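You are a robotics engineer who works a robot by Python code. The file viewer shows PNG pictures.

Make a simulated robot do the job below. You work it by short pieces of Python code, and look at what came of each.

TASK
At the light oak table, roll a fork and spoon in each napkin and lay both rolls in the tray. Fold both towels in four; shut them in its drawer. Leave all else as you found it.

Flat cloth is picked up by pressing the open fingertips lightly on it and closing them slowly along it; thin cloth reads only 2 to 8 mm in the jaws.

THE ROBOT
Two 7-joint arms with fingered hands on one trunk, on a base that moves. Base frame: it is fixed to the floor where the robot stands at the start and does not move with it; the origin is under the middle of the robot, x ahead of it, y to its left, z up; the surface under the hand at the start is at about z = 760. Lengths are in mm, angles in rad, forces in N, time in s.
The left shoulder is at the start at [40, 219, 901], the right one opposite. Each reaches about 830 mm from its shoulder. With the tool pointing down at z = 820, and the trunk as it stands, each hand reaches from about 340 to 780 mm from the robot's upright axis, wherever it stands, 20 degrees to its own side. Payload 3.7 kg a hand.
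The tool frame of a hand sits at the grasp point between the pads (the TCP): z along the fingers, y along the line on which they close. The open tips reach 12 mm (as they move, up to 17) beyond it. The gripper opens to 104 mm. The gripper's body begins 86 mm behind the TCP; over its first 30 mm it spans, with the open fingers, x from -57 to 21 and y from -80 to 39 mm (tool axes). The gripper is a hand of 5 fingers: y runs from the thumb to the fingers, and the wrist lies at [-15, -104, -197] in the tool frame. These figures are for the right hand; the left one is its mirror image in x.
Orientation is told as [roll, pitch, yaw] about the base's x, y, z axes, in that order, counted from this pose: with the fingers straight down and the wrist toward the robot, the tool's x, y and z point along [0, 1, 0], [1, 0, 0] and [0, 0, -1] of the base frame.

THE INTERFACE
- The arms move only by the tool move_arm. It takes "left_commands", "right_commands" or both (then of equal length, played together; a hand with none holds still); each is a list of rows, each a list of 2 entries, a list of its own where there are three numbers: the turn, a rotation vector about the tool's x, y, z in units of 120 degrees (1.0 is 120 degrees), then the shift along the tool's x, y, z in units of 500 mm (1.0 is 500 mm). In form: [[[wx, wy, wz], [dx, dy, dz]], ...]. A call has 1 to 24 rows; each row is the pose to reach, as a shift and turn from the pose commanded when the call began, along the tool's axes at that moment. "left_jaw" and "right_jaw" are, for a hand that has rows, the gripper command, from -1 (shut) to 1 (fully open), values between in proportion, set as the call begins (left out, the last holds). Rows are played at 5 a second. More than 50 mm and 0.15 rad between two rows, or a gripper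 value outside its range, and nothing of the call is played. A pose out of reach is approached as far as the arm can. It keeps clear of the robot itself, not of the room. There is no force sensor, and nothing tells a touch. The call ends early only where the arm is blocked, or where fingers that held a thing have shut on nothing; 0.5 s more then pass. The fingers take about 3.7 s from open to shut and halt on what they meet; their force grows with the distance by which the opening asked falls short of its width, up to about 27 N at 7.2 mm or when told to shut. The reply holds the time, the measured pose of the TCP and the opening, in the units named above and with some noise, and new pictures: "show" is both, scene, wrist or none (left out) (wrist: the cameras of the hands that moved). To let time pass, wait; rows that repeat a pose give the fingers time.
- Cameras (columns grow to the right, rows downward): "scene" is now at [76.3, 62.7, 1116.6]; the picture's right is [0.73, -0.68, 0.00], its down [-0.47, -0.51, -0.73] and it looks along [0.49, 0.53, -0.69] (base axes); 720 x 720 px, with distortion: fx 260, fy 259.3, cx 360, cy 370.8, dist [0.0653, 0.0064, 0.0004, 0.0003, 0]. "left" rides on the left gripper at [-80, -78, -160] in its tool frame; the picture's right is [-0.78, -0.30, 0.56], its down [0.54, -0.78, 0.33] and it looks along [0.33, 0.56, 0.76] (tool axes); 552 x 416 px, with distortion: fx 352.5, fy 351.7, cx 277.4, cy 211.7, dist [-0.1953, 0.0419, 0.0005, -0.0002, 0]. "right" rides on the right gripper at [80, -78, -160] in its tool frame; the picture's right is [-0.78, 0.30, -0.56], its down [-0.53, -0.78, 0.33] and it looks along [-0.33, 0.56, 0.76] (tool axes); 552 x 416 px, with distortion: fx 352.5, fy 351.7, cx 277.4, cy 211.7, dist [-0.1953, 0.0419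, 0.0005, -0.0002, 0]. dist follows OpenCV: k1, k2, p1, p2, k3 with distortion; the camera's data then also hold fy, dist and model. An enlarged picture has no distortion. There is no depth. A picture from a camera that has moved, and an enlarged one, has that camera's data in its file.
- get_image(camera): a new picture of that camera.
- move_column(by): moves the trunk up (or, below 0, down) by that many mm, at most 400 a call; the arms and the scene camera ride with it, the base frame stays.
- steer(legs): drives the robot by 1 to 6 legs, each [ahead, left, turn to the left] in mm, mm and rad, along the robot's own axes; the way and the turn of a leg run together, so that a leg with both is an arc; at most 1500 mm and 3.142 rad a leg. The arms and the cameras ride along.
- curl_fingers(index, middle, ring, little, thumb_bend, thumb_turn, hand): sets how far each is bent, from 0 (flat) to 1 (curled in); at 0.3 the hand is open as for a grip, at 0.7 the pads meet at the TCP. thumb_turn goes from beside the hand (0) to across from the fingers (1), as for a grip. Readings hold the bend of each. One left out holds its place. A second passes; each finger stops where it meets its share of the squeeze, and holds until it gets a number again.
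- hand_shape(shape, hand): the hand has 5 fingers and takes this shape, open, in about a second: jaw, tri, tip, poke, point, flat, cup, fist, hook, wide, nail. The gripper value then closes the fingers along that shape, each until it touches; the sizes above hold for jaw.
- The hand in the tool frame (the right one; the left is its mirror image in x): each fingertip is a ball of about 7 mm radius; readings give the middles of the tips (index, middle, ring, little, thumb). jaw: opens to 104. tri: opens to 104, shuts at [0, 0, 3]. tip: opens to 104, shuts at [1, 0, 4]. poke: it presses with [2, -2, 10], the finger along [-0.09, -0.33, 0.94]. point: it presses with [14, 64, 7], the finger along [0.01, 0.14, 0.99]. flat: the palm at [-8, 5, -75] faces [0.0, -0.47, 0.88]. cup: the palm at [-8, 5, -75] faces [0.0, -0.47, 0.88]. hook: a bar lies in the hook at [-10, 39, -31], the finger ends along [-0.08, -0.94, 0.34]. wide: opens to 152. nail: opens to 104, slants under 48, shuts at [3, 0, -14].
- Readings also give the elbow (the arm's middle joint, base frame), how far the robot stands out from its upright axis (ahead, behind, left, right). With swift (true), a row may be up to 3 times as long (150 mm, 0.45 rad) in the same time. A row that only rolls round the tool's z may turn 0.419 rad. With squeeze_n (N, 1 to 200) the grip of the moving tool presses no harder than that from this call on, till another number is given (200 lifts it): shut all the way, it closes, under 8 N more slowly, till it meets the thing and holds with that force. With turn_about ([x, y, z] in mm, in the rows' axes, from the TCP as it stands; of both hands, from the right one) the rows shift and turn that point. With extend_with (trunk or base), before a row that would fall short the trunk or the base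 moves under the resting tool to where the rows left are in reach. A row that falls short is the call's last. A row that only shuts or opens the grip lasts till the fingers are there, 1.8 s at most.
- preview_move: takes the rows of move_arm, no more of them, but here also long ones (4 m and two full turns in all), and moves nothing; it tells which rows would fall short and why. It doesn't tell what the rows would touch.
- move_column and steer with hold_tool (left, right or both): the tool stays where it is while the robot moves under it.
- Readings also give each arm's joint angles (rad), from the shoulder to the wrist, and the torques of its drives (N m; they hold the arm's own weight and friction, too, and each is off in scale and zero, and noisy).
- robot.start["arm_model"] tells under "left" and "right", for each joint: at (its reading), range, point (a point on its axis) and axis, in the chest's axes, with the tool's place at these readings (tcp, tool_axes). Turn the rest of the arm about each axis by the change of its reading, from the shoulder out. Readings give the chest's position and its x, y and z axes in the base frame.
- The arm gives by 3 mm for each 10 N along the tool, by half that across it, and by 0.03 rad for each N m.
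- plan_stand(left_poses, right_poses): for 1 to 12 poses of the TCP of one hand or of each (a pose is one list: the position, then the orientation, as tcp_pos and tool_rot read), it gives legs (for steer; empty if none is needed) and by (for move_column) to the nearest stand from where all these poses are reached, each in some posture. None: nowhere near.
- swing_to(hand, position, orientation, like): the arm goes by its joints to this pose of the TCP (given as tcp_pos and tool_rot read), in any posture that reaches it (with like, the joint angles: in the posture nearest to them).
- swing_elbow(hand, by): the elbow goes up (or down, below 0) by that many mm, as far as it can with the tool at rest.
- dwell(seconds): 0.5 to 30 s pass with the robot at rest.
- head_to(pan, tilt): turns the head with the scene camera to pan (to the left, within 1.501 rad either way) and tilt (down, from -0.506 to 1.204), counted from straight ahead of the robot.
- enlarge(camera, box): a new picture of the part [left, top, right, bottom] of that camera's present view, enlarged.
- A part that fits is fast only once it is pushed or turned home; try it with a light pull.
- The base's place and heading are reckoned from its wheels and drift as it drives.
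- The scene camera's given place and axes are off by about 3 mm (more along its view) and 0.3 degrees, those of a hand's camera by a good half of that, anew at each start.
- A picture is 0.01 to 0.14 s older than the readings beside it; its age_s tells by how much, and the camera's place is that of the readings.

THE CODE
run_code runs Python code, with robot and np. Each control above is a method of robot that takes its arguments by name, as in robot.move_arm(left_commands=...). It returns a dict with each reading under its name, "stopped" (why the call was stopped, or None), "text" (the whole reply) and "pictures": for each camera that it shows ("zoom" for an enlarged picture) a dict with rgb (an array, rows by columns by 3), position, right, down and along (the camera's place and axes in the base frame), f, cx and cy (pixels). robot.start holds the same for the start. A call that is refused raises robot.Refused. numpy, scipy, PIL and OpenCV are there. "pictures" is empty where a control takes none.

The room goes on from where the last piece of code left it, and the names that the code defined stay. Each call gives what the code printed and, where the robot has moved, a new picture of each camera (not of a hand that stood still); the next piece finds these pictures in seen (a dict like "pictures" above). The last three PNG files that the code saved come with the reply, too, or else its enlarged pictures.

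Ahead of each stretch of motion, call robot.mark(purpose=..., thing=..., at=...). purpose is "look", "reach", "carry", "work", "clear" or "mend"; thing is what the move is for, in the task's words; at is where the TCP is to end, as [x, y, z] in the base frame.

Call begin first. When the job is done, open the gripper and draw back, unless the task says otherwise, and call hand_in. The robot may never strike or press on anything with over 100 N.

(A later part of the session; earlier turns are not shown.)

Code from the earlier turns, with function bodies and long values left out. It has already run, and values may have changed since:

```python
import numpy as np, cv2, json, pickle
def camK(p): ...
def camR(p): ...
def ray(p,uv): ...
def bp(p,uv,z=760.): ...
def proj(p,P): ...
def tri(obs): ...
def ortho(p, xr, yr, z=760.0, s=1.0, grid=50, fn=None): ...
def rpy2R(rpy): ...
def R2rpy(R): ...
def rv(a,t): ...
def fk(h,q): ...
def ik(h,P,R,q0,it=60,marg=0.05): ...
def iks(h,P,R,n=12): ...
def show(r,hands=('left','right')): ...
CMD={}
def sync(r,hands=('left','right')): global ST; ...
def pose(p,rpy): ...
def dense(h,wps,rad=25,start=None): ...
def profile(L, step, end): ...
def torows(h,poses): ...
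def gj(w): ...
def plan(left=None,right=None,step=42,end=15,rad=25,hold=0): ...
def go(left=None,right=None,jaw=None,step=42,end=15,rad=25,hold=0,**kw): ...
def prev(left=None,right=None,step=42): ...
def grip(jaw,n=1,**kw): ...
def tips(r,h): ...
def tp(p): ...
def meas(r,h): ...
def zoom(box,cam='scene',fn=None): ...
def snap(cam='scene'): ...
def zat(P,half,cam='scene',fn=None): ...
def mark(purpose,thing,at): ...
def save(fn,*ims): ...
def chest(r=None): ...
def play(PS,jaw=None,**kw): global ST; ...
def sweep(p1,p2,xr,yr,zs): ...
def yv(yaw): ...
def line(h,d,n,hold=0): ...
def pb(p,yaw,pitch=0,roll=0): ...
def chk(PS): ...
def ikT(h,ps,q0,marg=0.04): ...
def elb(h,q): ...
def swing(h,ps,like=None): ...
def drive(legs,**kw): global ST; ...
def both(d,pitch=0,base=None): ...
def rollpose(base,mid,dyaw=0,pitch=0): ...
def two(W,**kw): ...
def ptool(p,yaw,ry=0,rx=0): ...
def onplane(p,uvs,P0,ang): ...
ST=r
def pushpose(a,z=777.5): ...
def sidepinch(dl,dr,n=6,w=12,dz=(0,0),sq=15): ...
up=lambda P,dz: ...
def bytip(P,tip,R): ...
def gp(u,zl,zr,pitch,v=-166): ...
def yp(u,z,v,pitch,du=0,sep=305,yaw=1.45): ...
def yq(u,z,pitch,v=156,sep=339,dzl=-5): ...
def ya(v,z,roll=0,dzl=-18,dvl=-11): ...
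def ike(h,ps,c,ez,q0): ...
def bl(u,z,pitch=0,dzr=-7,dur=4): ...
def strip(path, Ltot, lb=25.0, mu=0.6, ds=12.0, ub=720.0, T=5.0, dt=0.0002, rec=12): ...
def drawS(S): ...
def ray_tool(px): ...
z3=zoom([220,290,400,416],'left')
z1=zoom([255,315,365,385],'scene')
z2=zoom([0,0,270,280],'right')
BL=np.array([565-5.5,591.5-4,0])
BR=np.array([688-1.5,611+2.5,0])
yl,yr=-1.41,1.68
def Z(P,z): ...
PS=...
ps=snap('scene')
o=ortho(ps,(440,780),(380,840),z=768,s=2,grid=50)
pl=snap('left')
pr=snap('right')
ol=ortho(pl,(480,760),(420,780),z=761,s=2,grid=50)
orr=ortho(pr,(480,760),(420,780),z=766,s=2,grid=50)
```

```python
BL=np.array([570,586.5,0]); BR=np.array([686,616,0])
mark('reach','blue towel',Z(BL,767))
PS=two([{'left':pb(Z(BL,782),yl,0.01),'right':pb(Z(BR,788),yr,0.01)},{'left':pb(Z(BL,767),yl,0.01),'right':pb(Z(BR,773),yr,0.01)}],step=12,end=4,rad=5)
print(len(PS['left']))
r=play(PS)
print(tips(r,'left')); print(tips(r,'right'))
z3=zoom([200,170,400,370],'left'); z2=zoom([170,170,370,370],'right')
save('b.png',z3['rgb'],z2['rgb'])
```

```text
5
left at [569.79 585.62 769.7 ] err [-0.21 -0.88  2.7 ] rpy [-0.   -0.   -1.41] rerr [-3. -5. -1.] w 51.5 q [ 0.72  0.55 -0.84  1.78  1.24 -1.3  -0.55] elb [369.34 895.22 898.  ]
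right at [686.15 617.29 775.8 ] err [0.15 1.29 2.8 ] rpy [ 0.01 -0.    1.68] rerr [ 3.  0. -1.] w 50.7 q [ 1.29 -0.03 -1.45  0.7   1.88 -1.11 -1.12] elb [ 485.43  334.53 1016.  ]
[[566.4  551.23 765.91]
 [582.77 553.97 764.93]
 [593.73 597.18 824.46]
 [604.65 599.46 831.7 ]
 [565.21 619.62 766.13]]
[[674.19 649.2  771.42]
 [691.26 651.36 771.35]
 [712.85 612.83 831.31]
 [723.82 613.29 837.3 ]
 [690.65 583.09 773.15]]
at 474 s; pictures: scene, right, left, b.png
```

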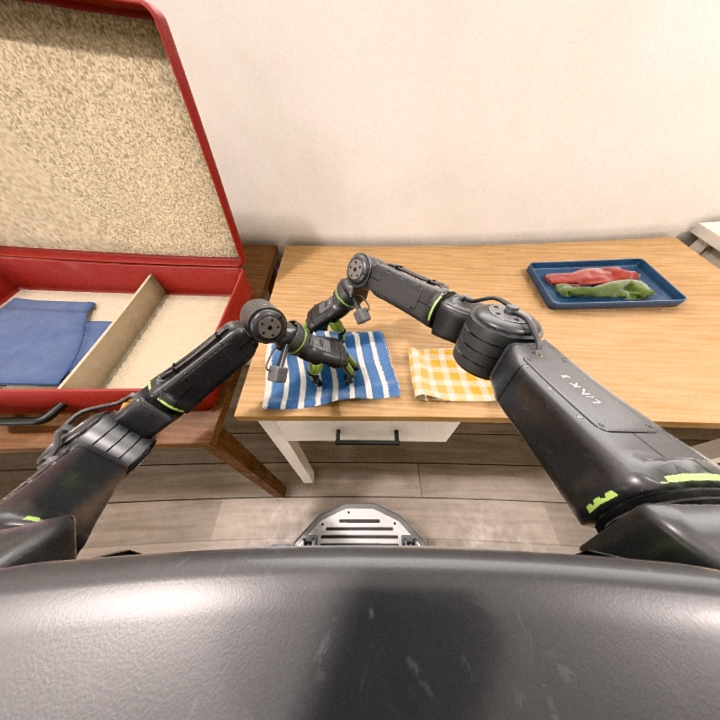

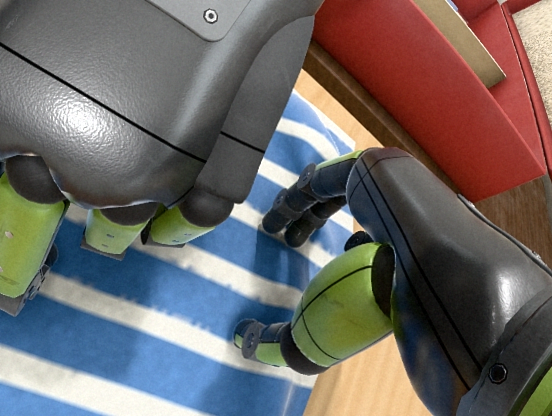

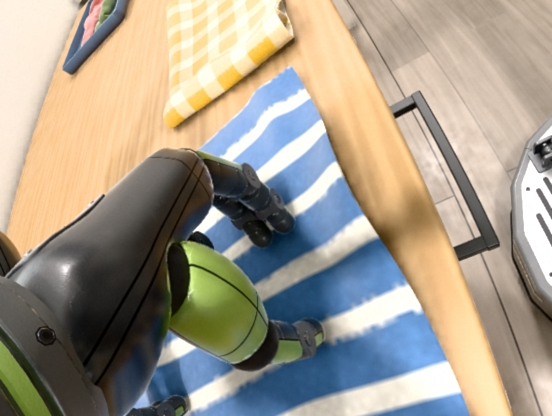

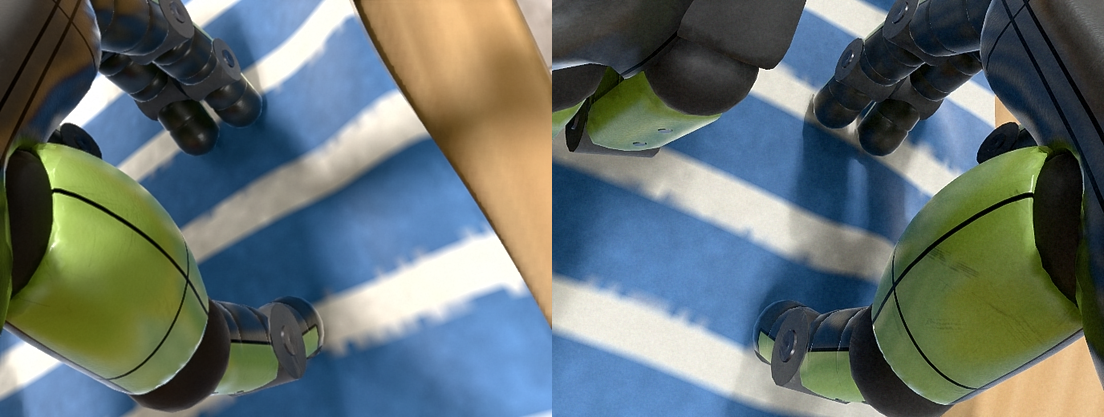

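```python
mark('work','blue towel',Z(BL,767))
PS={'left':[pb(Z(BL,766.7),yl,0.02)],'right':[pb(Z(BR,772.7),yr,0.035)]}
r=play(PS)
print(tips(r,'left')[[0,1,4],2], tips(r,'right')[[0,1,4],2])
r=sidepinch(0,0,n=7,w=13)
ps=snap('scene')
o=ortho(ps,(440,780),(380,840),z=768,s=2,grid=50)
z3=zoom([200,170,400,370],'left'); z2=zoom([170,170,370,370],'right')
save('o.png',o); save('b.png',z3['rgb'],z2['rgb'])
```

```text
left at [570.04 585.18 769.6 ] err [ 0.04 -1.32  2.9 ] rpy [-0.02  0.   -1.41] rerr [-1. -4.  1.] w 52.1 q [ 0.72  0.55 -0.84  1.77  1.24 -1.31 -0.55] elb [370.38 894.06 899.  ]
right at [686.36 618.07 775.8 ] err [0.36 2.07 3.1 ] rpy [ 0.03 -0.01  1.68] rerr [ 3. -1.  1.] w 52.1 q [ 1.29 -0.06 -1.44  0.64  1.89 -1.14 -1.15] elb [ 484.67  342.72 1016.9 ]
[765.77 765.79 766.15] [772.64 772.57 773.03]
left at [570.57 585.41 769.2 ] err [ 0.57 -1.09  2.5 ] rpy [-0.02  0.   -1.41] rerr [-1. -4.  1.] w 8.4 q [ 0.72  0.55 -0.84  1.77  1.24 -1.31 -0.55] elb [370.38 894.06 899.  ]
right at [685.57 618.18 775.9 ] err [-0.43  2.18  3.2 ] rpy [ 0.03 -0.01  1.68] rerr [ 3. -1.  2.] w 6.7 q [ 1.29 -0.05 -1.44  0.65  1.89 -1.14 -1.14] elb [ 484.2   341.57 1016.  ]
at 478 s; pictures: scene, right, left, o.png, b.png
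```

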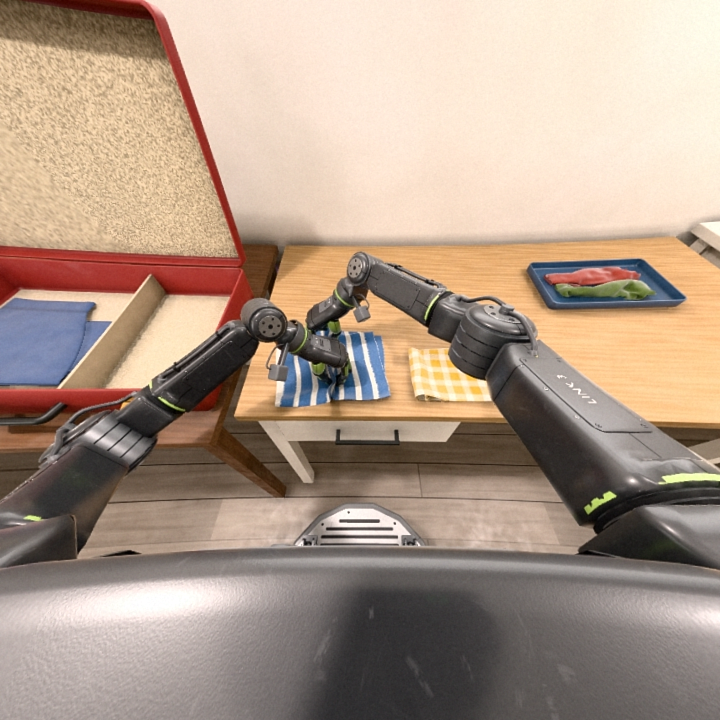

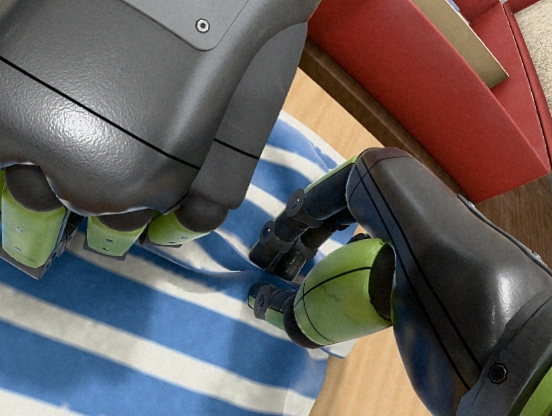

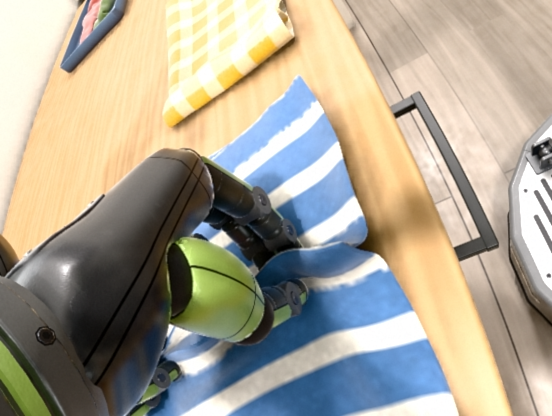

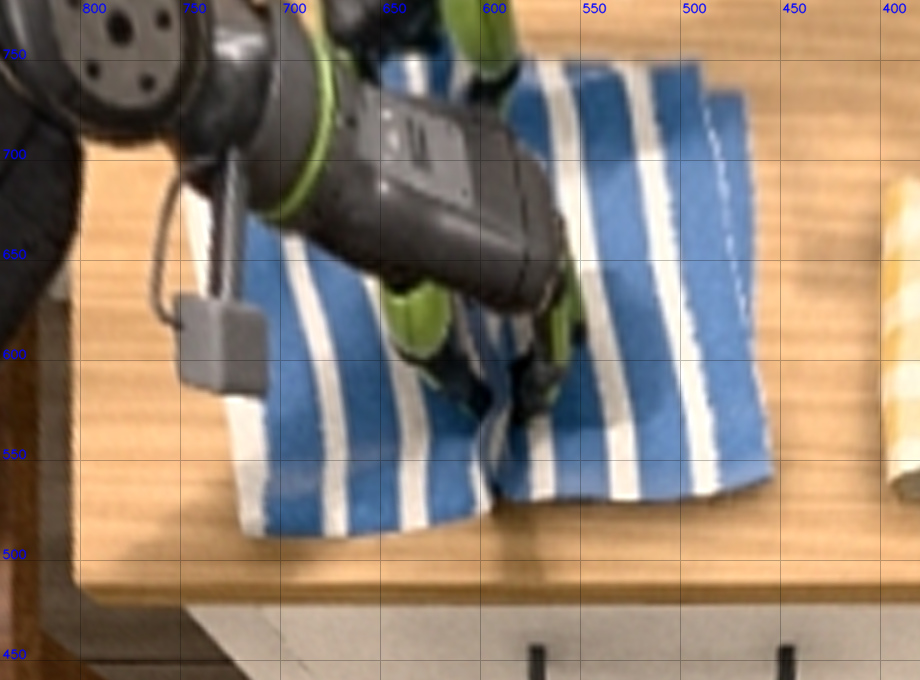

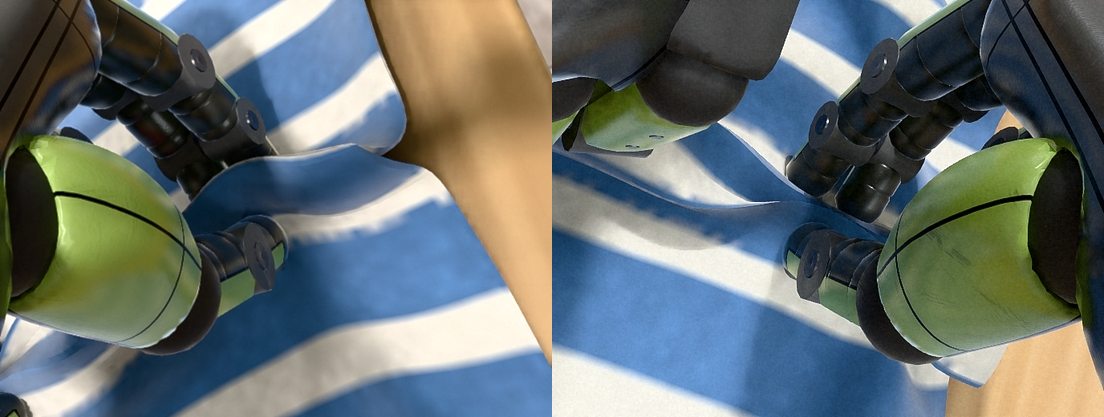

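```python
r=grip({'left':0,'right':0},squeeze_n=16)
print(meas(r,'left')[0], meas(r,'right')[0])
mark('work','blue towel',Z(BL,815))
PS=two([{'left':pb(Z(BL,815),yl,0.02),'right':pb(Z(BR,820),yr,0.035)}],step=10,end=8)
r=play(PS)
ps=snap('scene')
o=ortho(ps,(440,780),(380,840),z=768,s=2,grid=50)
z3=zoom([180,120,420,400],'left'); z2=zoom([130,170,400,416],'right')
save('o.png',o); save('b.png',z3['rgb'],z2['rgb'])
```

```text
left at [570.54 585.21 768.6 ] err [ 0.54 -1.29  1.9 ] rpy [-0.02  0.   -1.41] rerr [-1. -4.  1.] w 6.7 q [ 0.72  0.55 -0.84  1.77  1.24 -1.31 -0.55] elb [370.41 894.26 898.2 ]
right at [685.77 617.45 775.2 ] err [-0.23  1.45  2.5 ] rpy [ 0.03 -0.    1.68] rerr [ 1. -2.  2.] w 5.3 q [ 1.29 -0.05 -1.44  0.65  1.89 -1.14 -1.14] elb [ 484.18  340.67 1016.  ]
[570.54 585.21 768.6 ] [685.77 617.45 775.2 ]
left at [569.71 585.73 814.7 ] err [-0.29 -0.77 -0.3 ] rpy [-0.02  0.01 -1.41] rerr [ 4. -2.  1.] w 4.2 q [ 0.79  0.55 -0.81  1.83  1.29 -1.39 -0.47] elb [384.54 894.9  916.  ]
right at [686.36 617.36 819.2 ] err [ 0.36  1.36 -0.8 ] rpy [ 0.04 -0.    1.68] rerr [-1.  0.  0.] w 5.0 q [ 1.37 -0.01 -1.45  0.74  1.92 -1.17 -1.05] elb [ 491.34  327.74 1041.  ]
at 481 s; pictures: scene, right, left, o.png, b.png
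```

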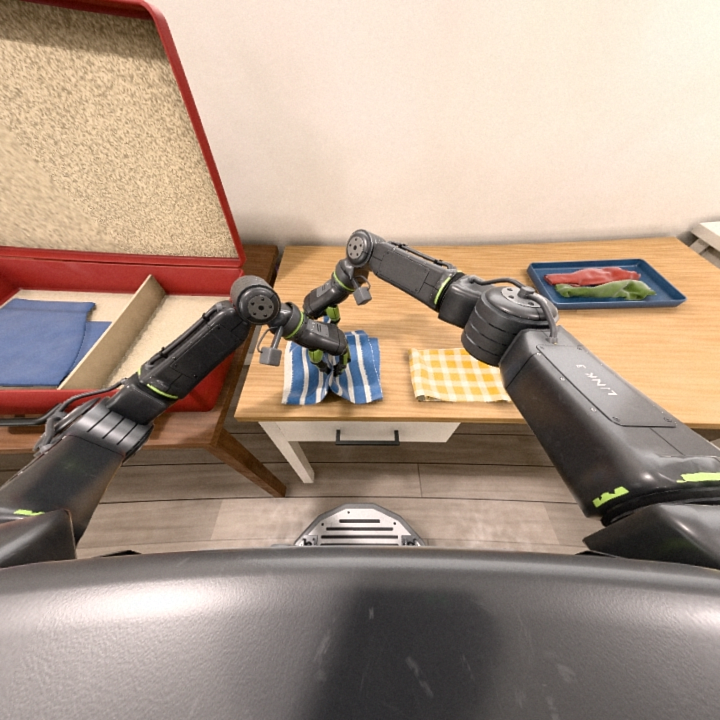

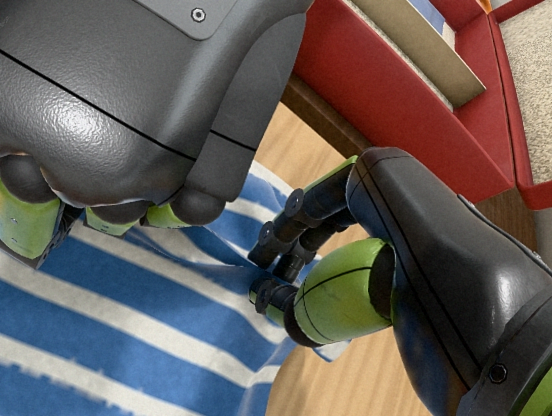

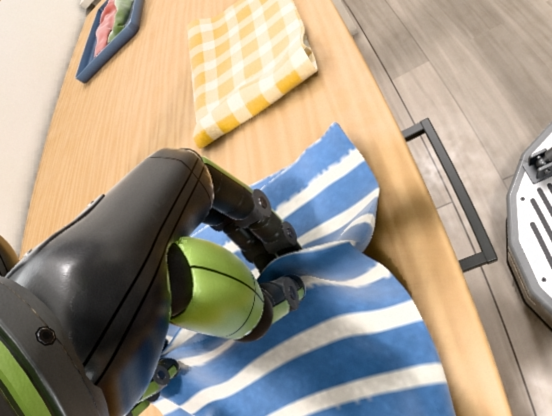

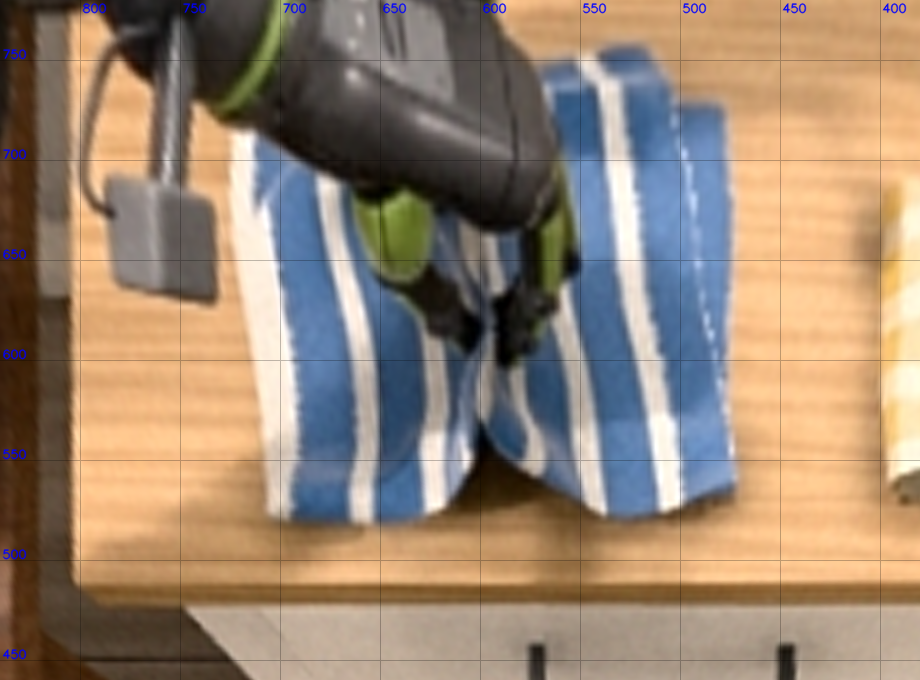

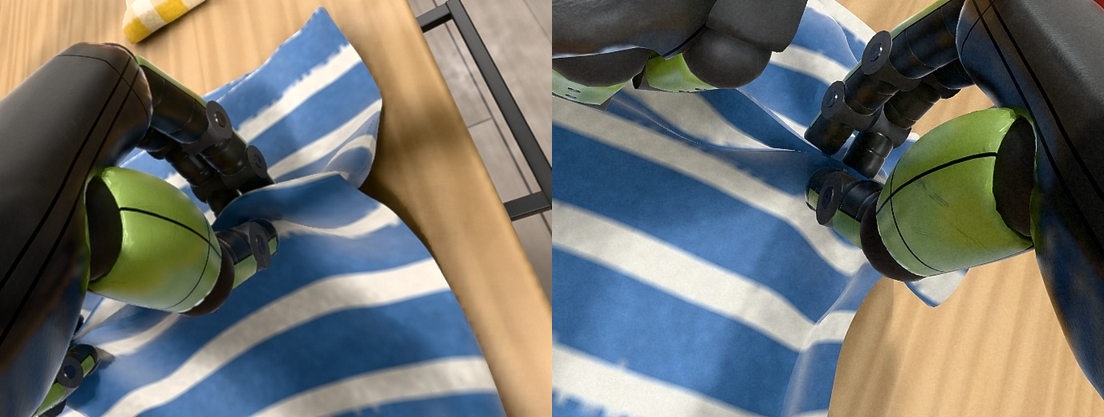

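```python
mark('work','blue towel',[565,632,935])
PS=two([{'left':pb([568,600,890],-1.47,0.02),'right':pb([686,620,895],1.62,0.035)},
        {'left':pb([564,630,936],-1.57,0.02),'right':pb([684,636,941],1.53,0.035)}],step=22,end=8)
print(chk(PS))
r=play(PS)
z1=zoom([270,300,400,420],'scene')
save('a.png',z1['rgb'])
```

```text
True
left at [563.81 629.18 935.5 ] err [-0.19 -0.82 -0.5 ] rpy [-0.02 -0.   -1.57] rerr [-3.  4. -1.] w 4.2 q [ 1.02  0.6  -0.67  1.83  1.6  -1.65 -0.53] elb [413.27 911.04 971.1 ]
right at [683.98 636.99 941.4 ] err [-0.02  0.99  0.4 ] rpy [0.04 0.01 1.53] rerr [-3.  3. -0.] w 4.8 q [ 1.59  0.01 -1.44  0.89  1.93 -1.2  -0.7 ] elb [ 497.44  320.83 1108.2 ]
at 483 s; pictures: scene, right, left, a.png
```

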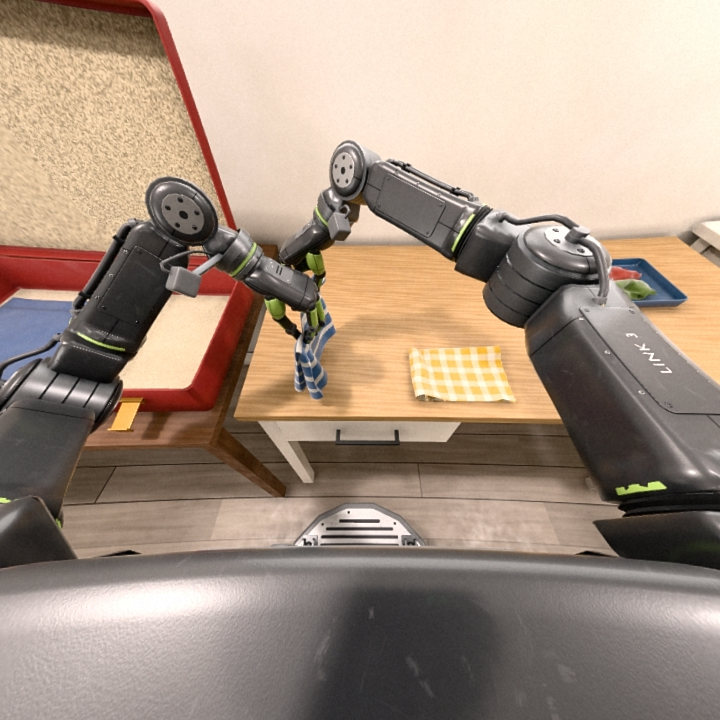

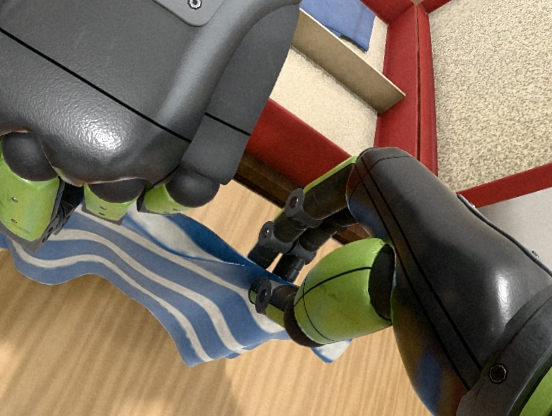

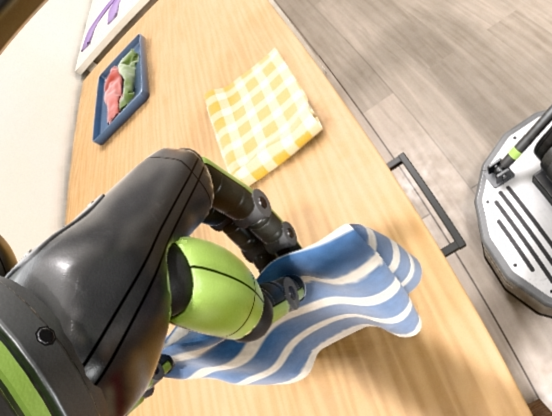

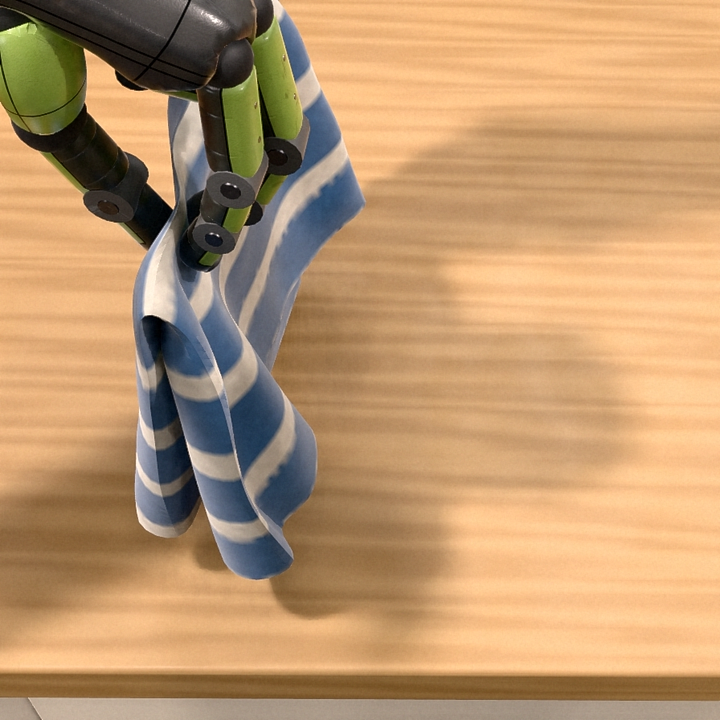

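```python
pl=snap('left'); pr=snap('right')
print(tri([(z1,(255,578)),(pl,(421,268))]), tri([(z1,(160,537)),(pl,(418,332))]), tri([(z1,(365,205)),(pr,(188,366))]))
def W2(v,z,pl_,pr_,ul=564,ur=684,dv=6,dz=5): return {'left':pb([ul,v,z],-1.57,pl_),'right':pb([ur,v+dv,z+dz],1.53,pr_)}
PS=two([W2(658,922,-0.02,0.12),W2(610,893,-0.12,0.22),W2(545,838,-0.22,0.32),W2(478,778,-0.25,0.35)],step=16,end=7,rad=10)
print(len(PS['left']),chk(PS))
```

```text
(array([507.98, 620.6 , 805.05]), [2.7562552235503697, 2.7562552235503808]) (array([535.87, 663.8 , 789.86]), [2.049501716409992, 2.049501716409823]) (array([696.68, 587.83, 818.03]), [1.8228589813410176, 1.822858981341339])
18 True
at 486 s; pictures: scene
```

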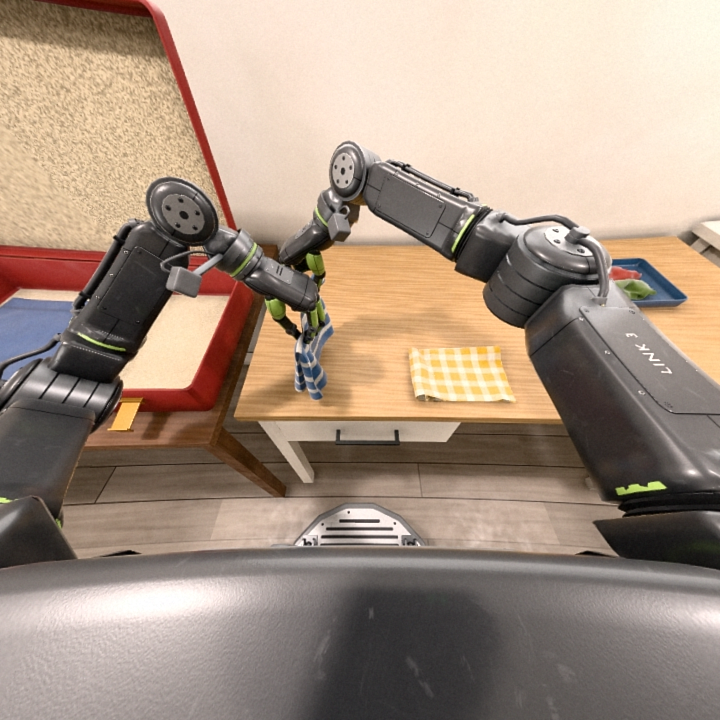

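```python
PS=two([W2(664,912,-0.08,0.22),W2(635,893,-0.15,0.3),W2(582,876,-0.2,0.35),W2(535,835,-0.22,0.35)],step=15,end=8,rad=10)
print(len(PS['left']),chk(PS))
mark('work','blue towel',[564,535,835])
r=play(PS)
z1=zoom([280,310,410,430],'scene')
save('a.png',z1['rgb'])
```

```text
right hand would fall short: row 5, 6, 7 (row 5: the arm is stretched; short by 8.0 mm and 0.035 rad; another posture of the arm reaches the last pose; with extend_with the robot looks for a place from which the rows are in reach)
left fingertips at the last pose, as now bent (base frame): [[478.0, 600.0, 830.0], [494.0, 602.0, 833.0], [494.0, 614.0, 904.0], [503.0, 615.0, 912.0], [483.0, 615.0, 832.0]]
right fingertips at the last pose, as now bent (base frame): [[592.0, 638.0, 840.0], [609.0, 638.0, 834.0], [648.0, 632.0, 893.0], [661.0, 633.0, 894.0], [601.0, 622.0, 839.0]]
15 False
left at [564.29 644.77 899.7 ] err [  0.29 109.77  64.7 ] rpy [ 0.12 -0.   -1.57] rerr [-1. 98. -0.] w 3.9 q [ 0.88  0.69 -0.65  1.96  1.49 -1.53 -0.63] elb [380.35 936.08 953.  ]
right at [684.63 666.69 916.4 ] err [  0.63 125.69  76.4 ] rpy [0.21 0.01 1.53] rerr [  -0. -135.    1.] w 4.8 q [ 1.57 -0.35 -1.37  0.16  2.02 -1.42 -0.98] elb [ 470.84  432.33 1104.  ]
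at 487 s; pictures: scene, right, left, a.png
```

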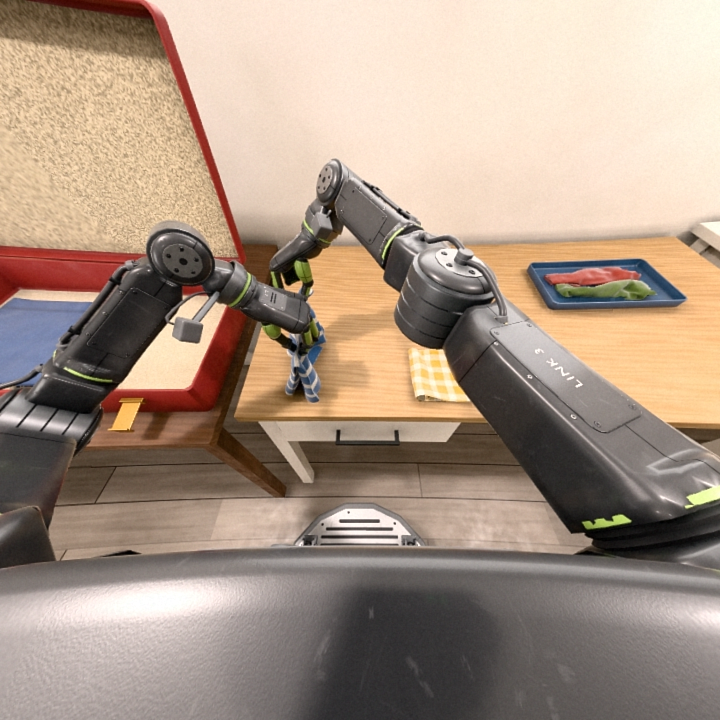

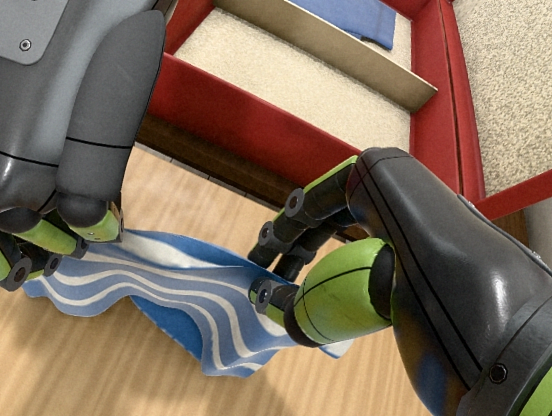

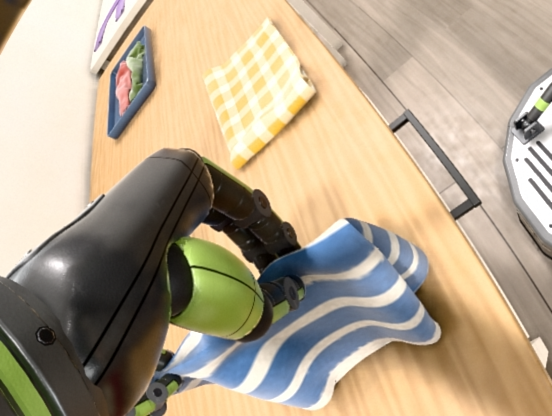

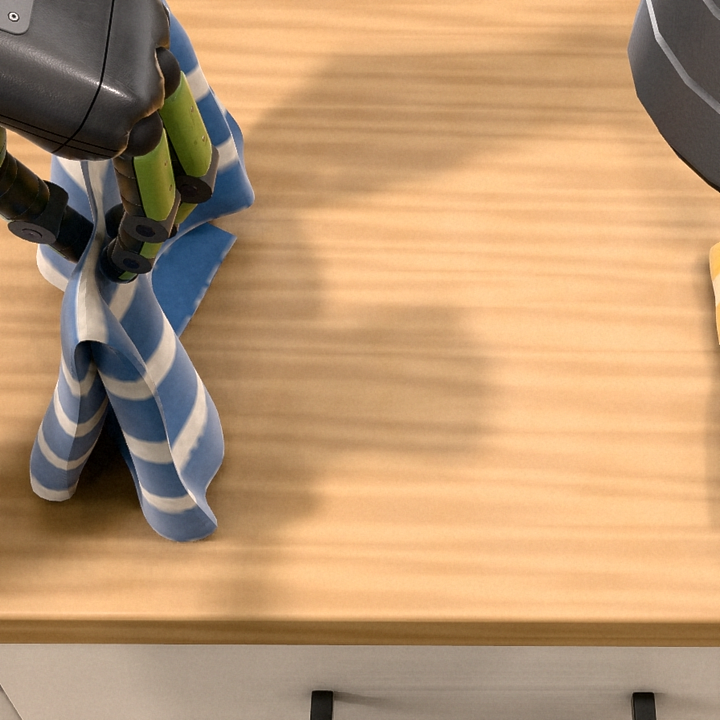

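```python
print(r['stopped'], CMD['left'][0], CMD['right'][0])
sync(r)
print(CMD['left'][0], CMD['right'][0])
ps=snap('scene')
print('dark leg',bp(ps,(282,494),0),'white leg',bp(ps,(308,482),0),'base front',bp(ps,(360,503),100))
PS=two([W2(642,948,-0.08,0.15)],step=18,end=8)
print(chk(PS))
```

```text
None [564. 535. 835.] [684. 541. 840.]
[564.29 644.77 899.7 ] [684.63 666.69 916.4 ]
dark leg [472.39 875.85   0.  ] white leg [521.51 765.57   0.  ] base front [420.22 523.4  100.  ]
True
at 489 s; pictures: scene
```

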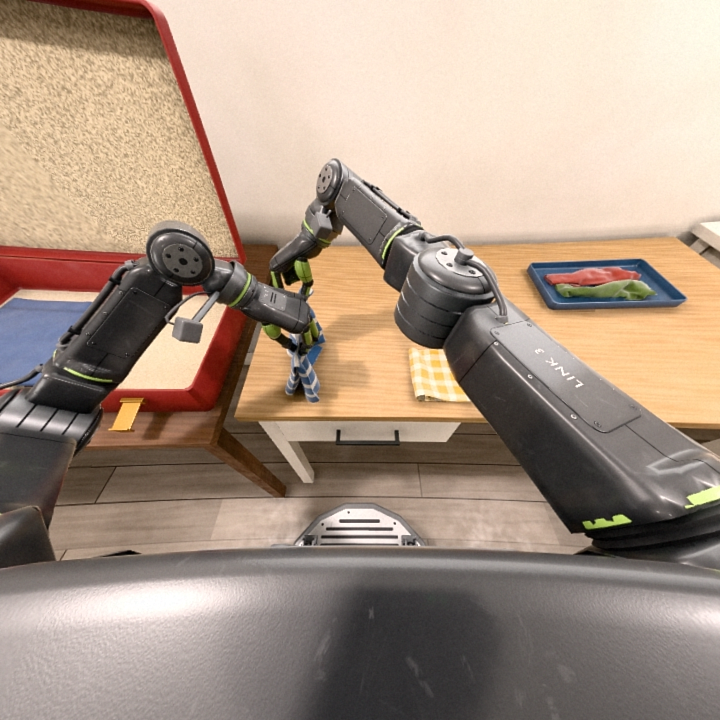

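```python
mark('mend','blue towel',[564,747,948])
r=play(PS)
r=drive([[0,105,0]]); sync(ST)
print(chest()[0],CMD['left'][0],CMD['right'][0])
z1=zat([620,745,830],150)
save('a.png',z1['rgb'])
```

```text
left at [563.42 642.16 948.3 ] err [-0.58  0.16  0.3 ] rpy [ 0.09  0.01 -1.57] rerr [ 5. -6. -1.] w 3.9 q [ 1.01  0.65 -0.64  1.92  1.57 -1.63 -0.55] elb [404.12 925.66 977.  ]
right at [682.7  645.85 953.4 ] err [-1.3  -2.15  0.4 ] rpy [0.15 0.01 1.53] rerr [-1.  2.  2.] w 4.8 q [ 1.59 -0.1  -1.37  0.64  1.97 -1.34 -0.76] elb [ 492.77  357.94 1112.  ]
None base [140.46 625.52   0.  ] hd 0.002999999999999975 chest [ 140.67  628.42 1101.  ] {'left': array([-2.79,  4.43,  0.  ]), 'right': array([-3.24,  3.38,  0.5 ])} 3.9 4.8
[ 140.67  628.42 1101.  ] [561.68 747.33 948.  ] [681.26 751.69 953.5 ]
at 492 s; pictures: scene, right, left, a.png
```

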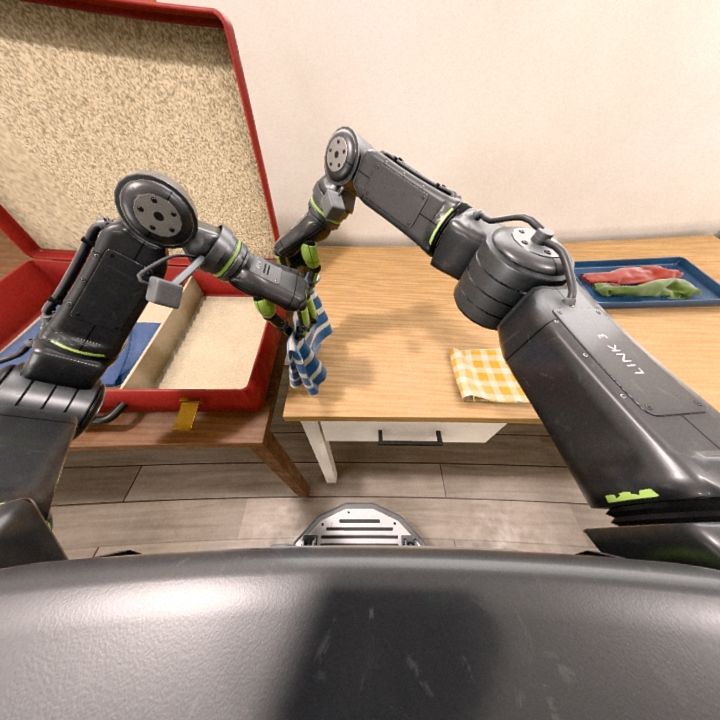

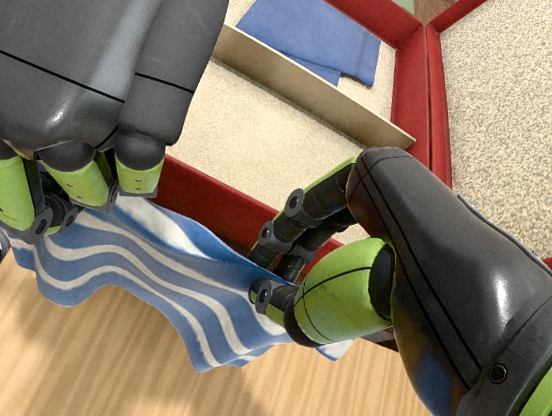

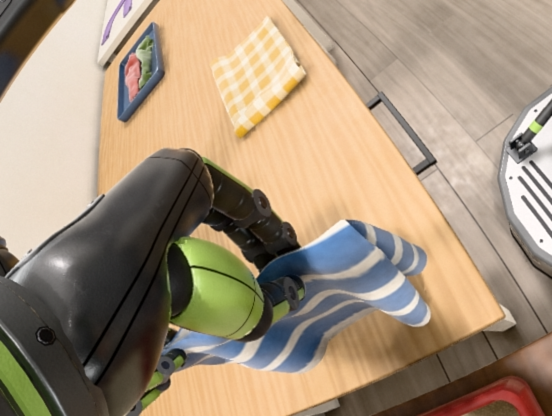

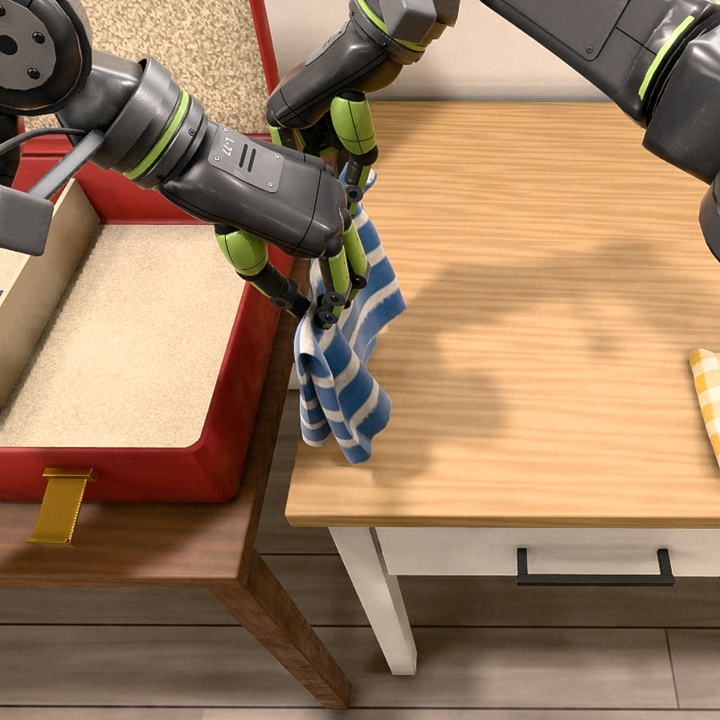

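```python
PS=two([W2(715,924,-0.12,0.25,562,682),W2(680,908,-0.15,0.3,562,682),W2(648,884,-0.18,0.33,562,682),W2(588,874,-0.2,0.35,562,682),W2(535,830,-0.22,0.35,562,682)],step=22,end=10,rad=12)
ok=chk(PS); print(len(PS['left']),ok)
if ok:
    mark('work','blue towel',[562,535,830])
    r=play(PS)
    z1=zat([620,600,790],170)
    save('a.png',z1['rgb'])
```

```text
13 True
left at [561.48 535.19 829.7 ] err [-0.52  0.19 -0.3 ] rpy [ 0.22  0.   -1.57] rerr [ 4.  2. -3.] w 3.9 q [ 0.91  0.19 -1.03  1.77  0.97 -1.33 -0.39] elb [429.63 891.67 915.1 ]
right at [681.95 541.64 835.3 ] err [-0.05  0.64  0.3 ] rpy [0.35 0.01 1.53] rerr [ 5.  1. -0.] w 4.8 q [ 1.37  0.3  -1.4   0.73  2.07 -1.5  -1.04] elb [ 483.21  333.84 1043.1 ]
at 499 s; pictures: scene, right, left, a.png
```

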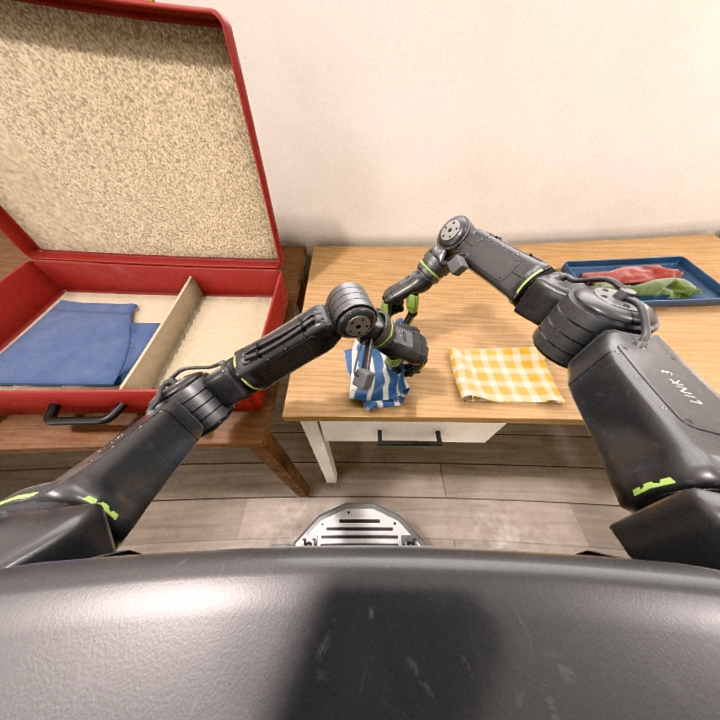

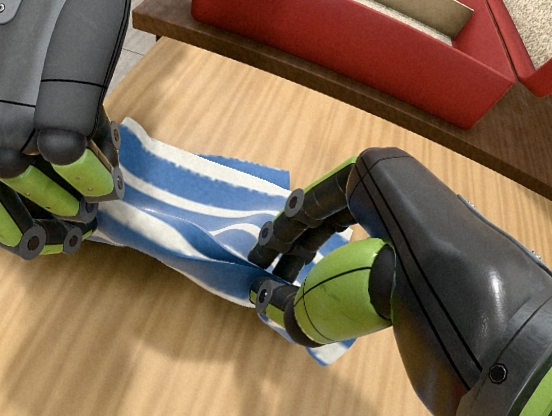

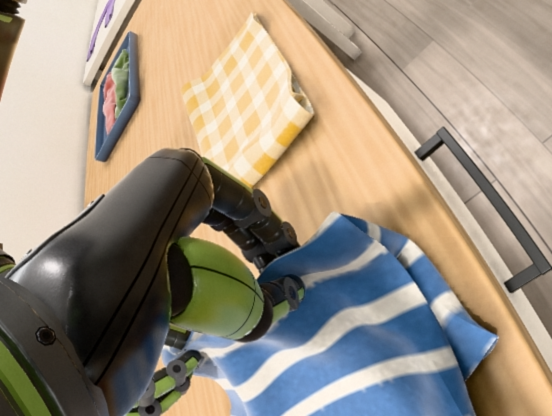

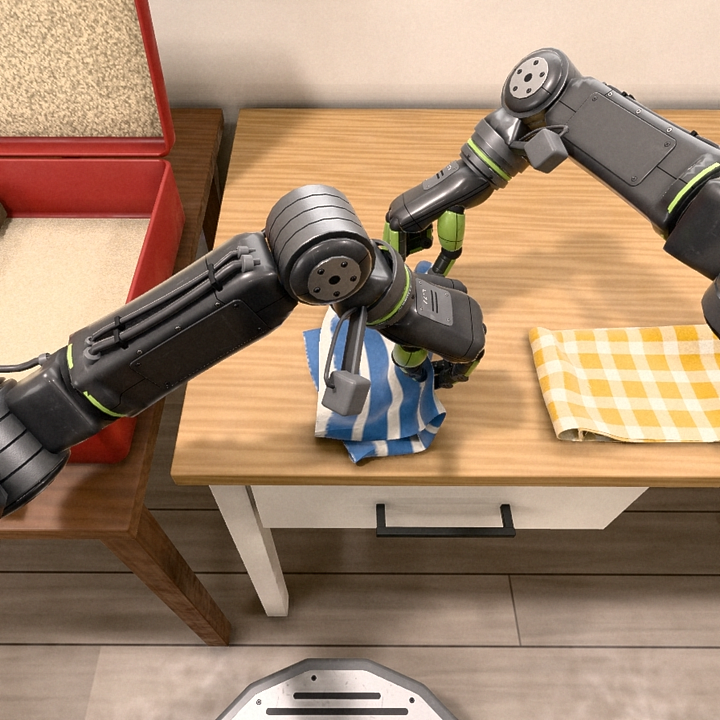

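```python
PS=two([W2(500,800,-0.25,0.35,562,682),W2(482,777,-0.25,0.35,562,682)],step=16,end=6,rad=10)
ok=chk(PS); print(len(PS['left']),ok)
if ok:
    mark('work','blue towel',[562,482,777])
    r=play(PS)
    z1=zat([620,560,790],170)
    save('a.png',z1['rgb'])
```

```text
7 True
left at [561.6  482.35 777.4 ] err [-0.4   0.35  0.4 ] rpy [ 0.25 -0.   -1.57] rerr [-2.  1. -3.] w 3.9 q [ 0.85  0.07 -1.13  1.61  0.83 -1.19 -0.41] elb [419.91 850.63 898.1 ]
right at [681.98 488.82 782.7 ] err [-0.02  0.82  0.7 ] rpy [0.35 0.01 1.53] rerr [ 2. -1. -2.] w 4.8 q [ 1.29  0.33 -1.38  0.61  2.04 -1.52 -1.22] elb [ 474.9   325.01 1019.  ]
at 500 s; pictures: scene, right, left, a.png
```

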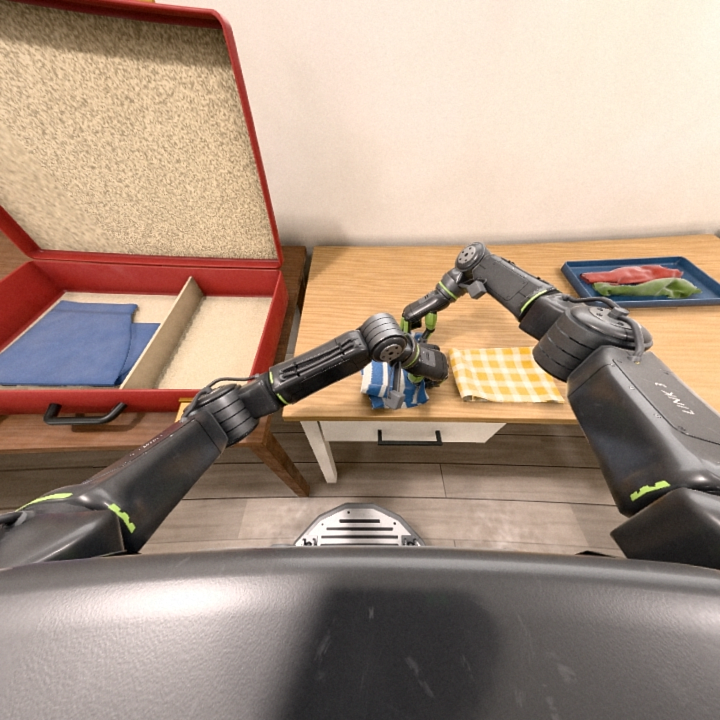

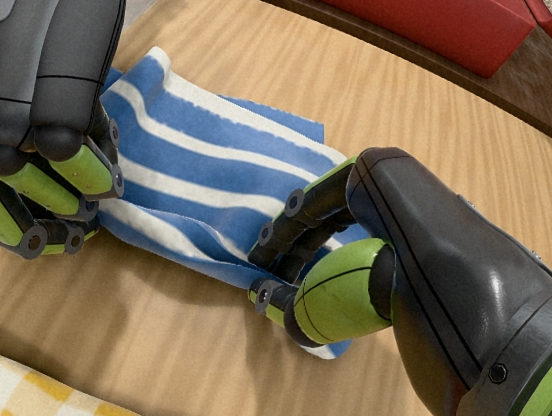

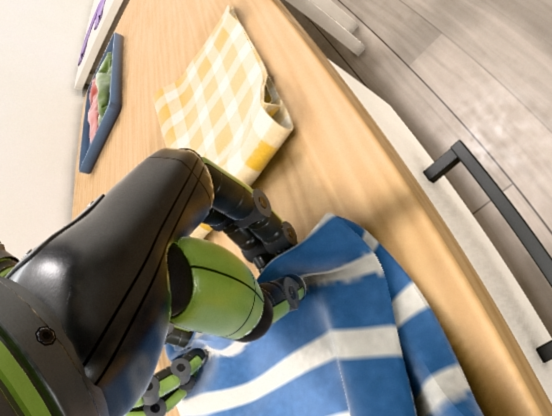

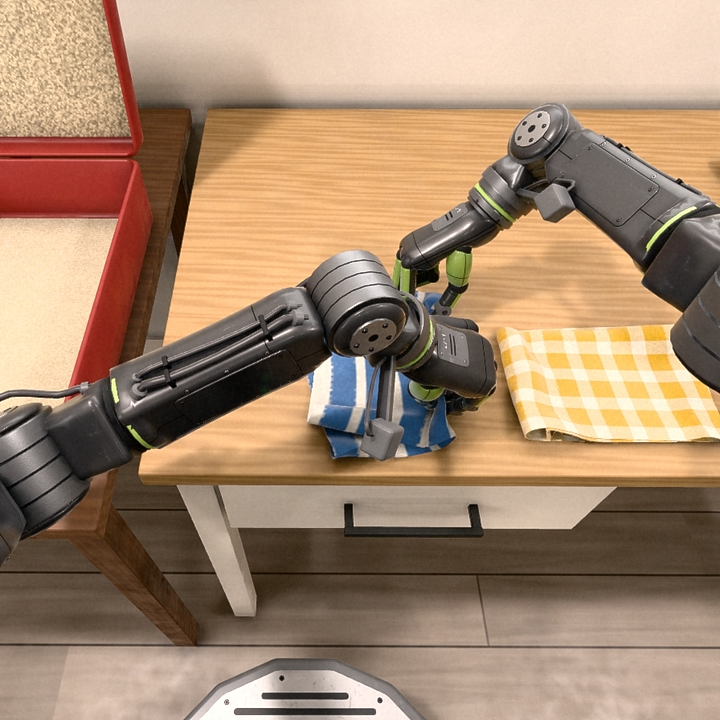

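```python
mark('clear','blue towel',[520,620,900])
PS={'left':[],'right':[]}
for t in np.linspace(0,1,8)[1:]:
    w=W2(482-12*t,777+9*t,-0.25,0.35,562,682); PS['left'].append(w['left']); PS['right'].append(w['right'])
r=play(PS,jaw={'left':48,'right':48})
PS=two([W2(462,815,-0.22,0.3,562,682),
        {'left':pb([540,560,885],-1.35,-0.05),'right':pb([640,400,880],1.0,0.25)},
        {'left':pb([520,740,900],-0.9,0.1),'right':pb([560,330,890],0.5,0.25)}],step=40,end=18,rad=25)
ok=chk(PS); print(len(PS['left']),ok)
if ok:
    r=play(PS)
    ps=snap('scene')
    o=ortho(ps,(450,780),(150,700),z=770,s=2,grid=50)
    z1=zat([620,550,770],150)
    save('o.png',o); save('a.png',z1['rgb'])
```

```text
left at [561.88 470.7  785.9 ] err [-0.12  0.7  -0.1 ] rpy [ 0.25 -0.   -1.57] rerr [-2.  1. -1.] w 48.2 q [ 0.87  0.03 -1.13  1.59  0.82 -1.2  -0.4 ] elb [423.58 840.11 901.9 ]
right at [681.43 476.27 791.1 ] err [-0.57  0.27  0.1 ] rpy [0.35 0.01 1.53] rerr [ 0.  1. -2.] w 47.6 q [ 1.29  0.37 -1.37  0.64  2.04 -1.54 -1.21] elb [ 472.71  315.22 1023.  ]
10 True
left at [520.47 740.82 900.7 ] err [0.47 0.82 0.7 ] rpy [-0.07  0.06 -0.9 ] rerr [ 2. -5. -2.] w 48.2 q [ 0.76  0.66 -0.56  2.21  1.19 -1.65  0.21] elb [ 364.73 1033.11  926.  ]
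right at [559.13 330.81 890.2 ] err [-0.87  0.81  0.2 ] rpy [0.12 0.21 0.51] rerr [ 4. -7.  2.] w 47.3 q [ 1.47  1.32 -1.45  1.97  1.6  -1.15  0.18] elb [ 278.41  105.99 1094.2 ]
at 505 s; pictures: scene, right, left, o.png, a.png
```

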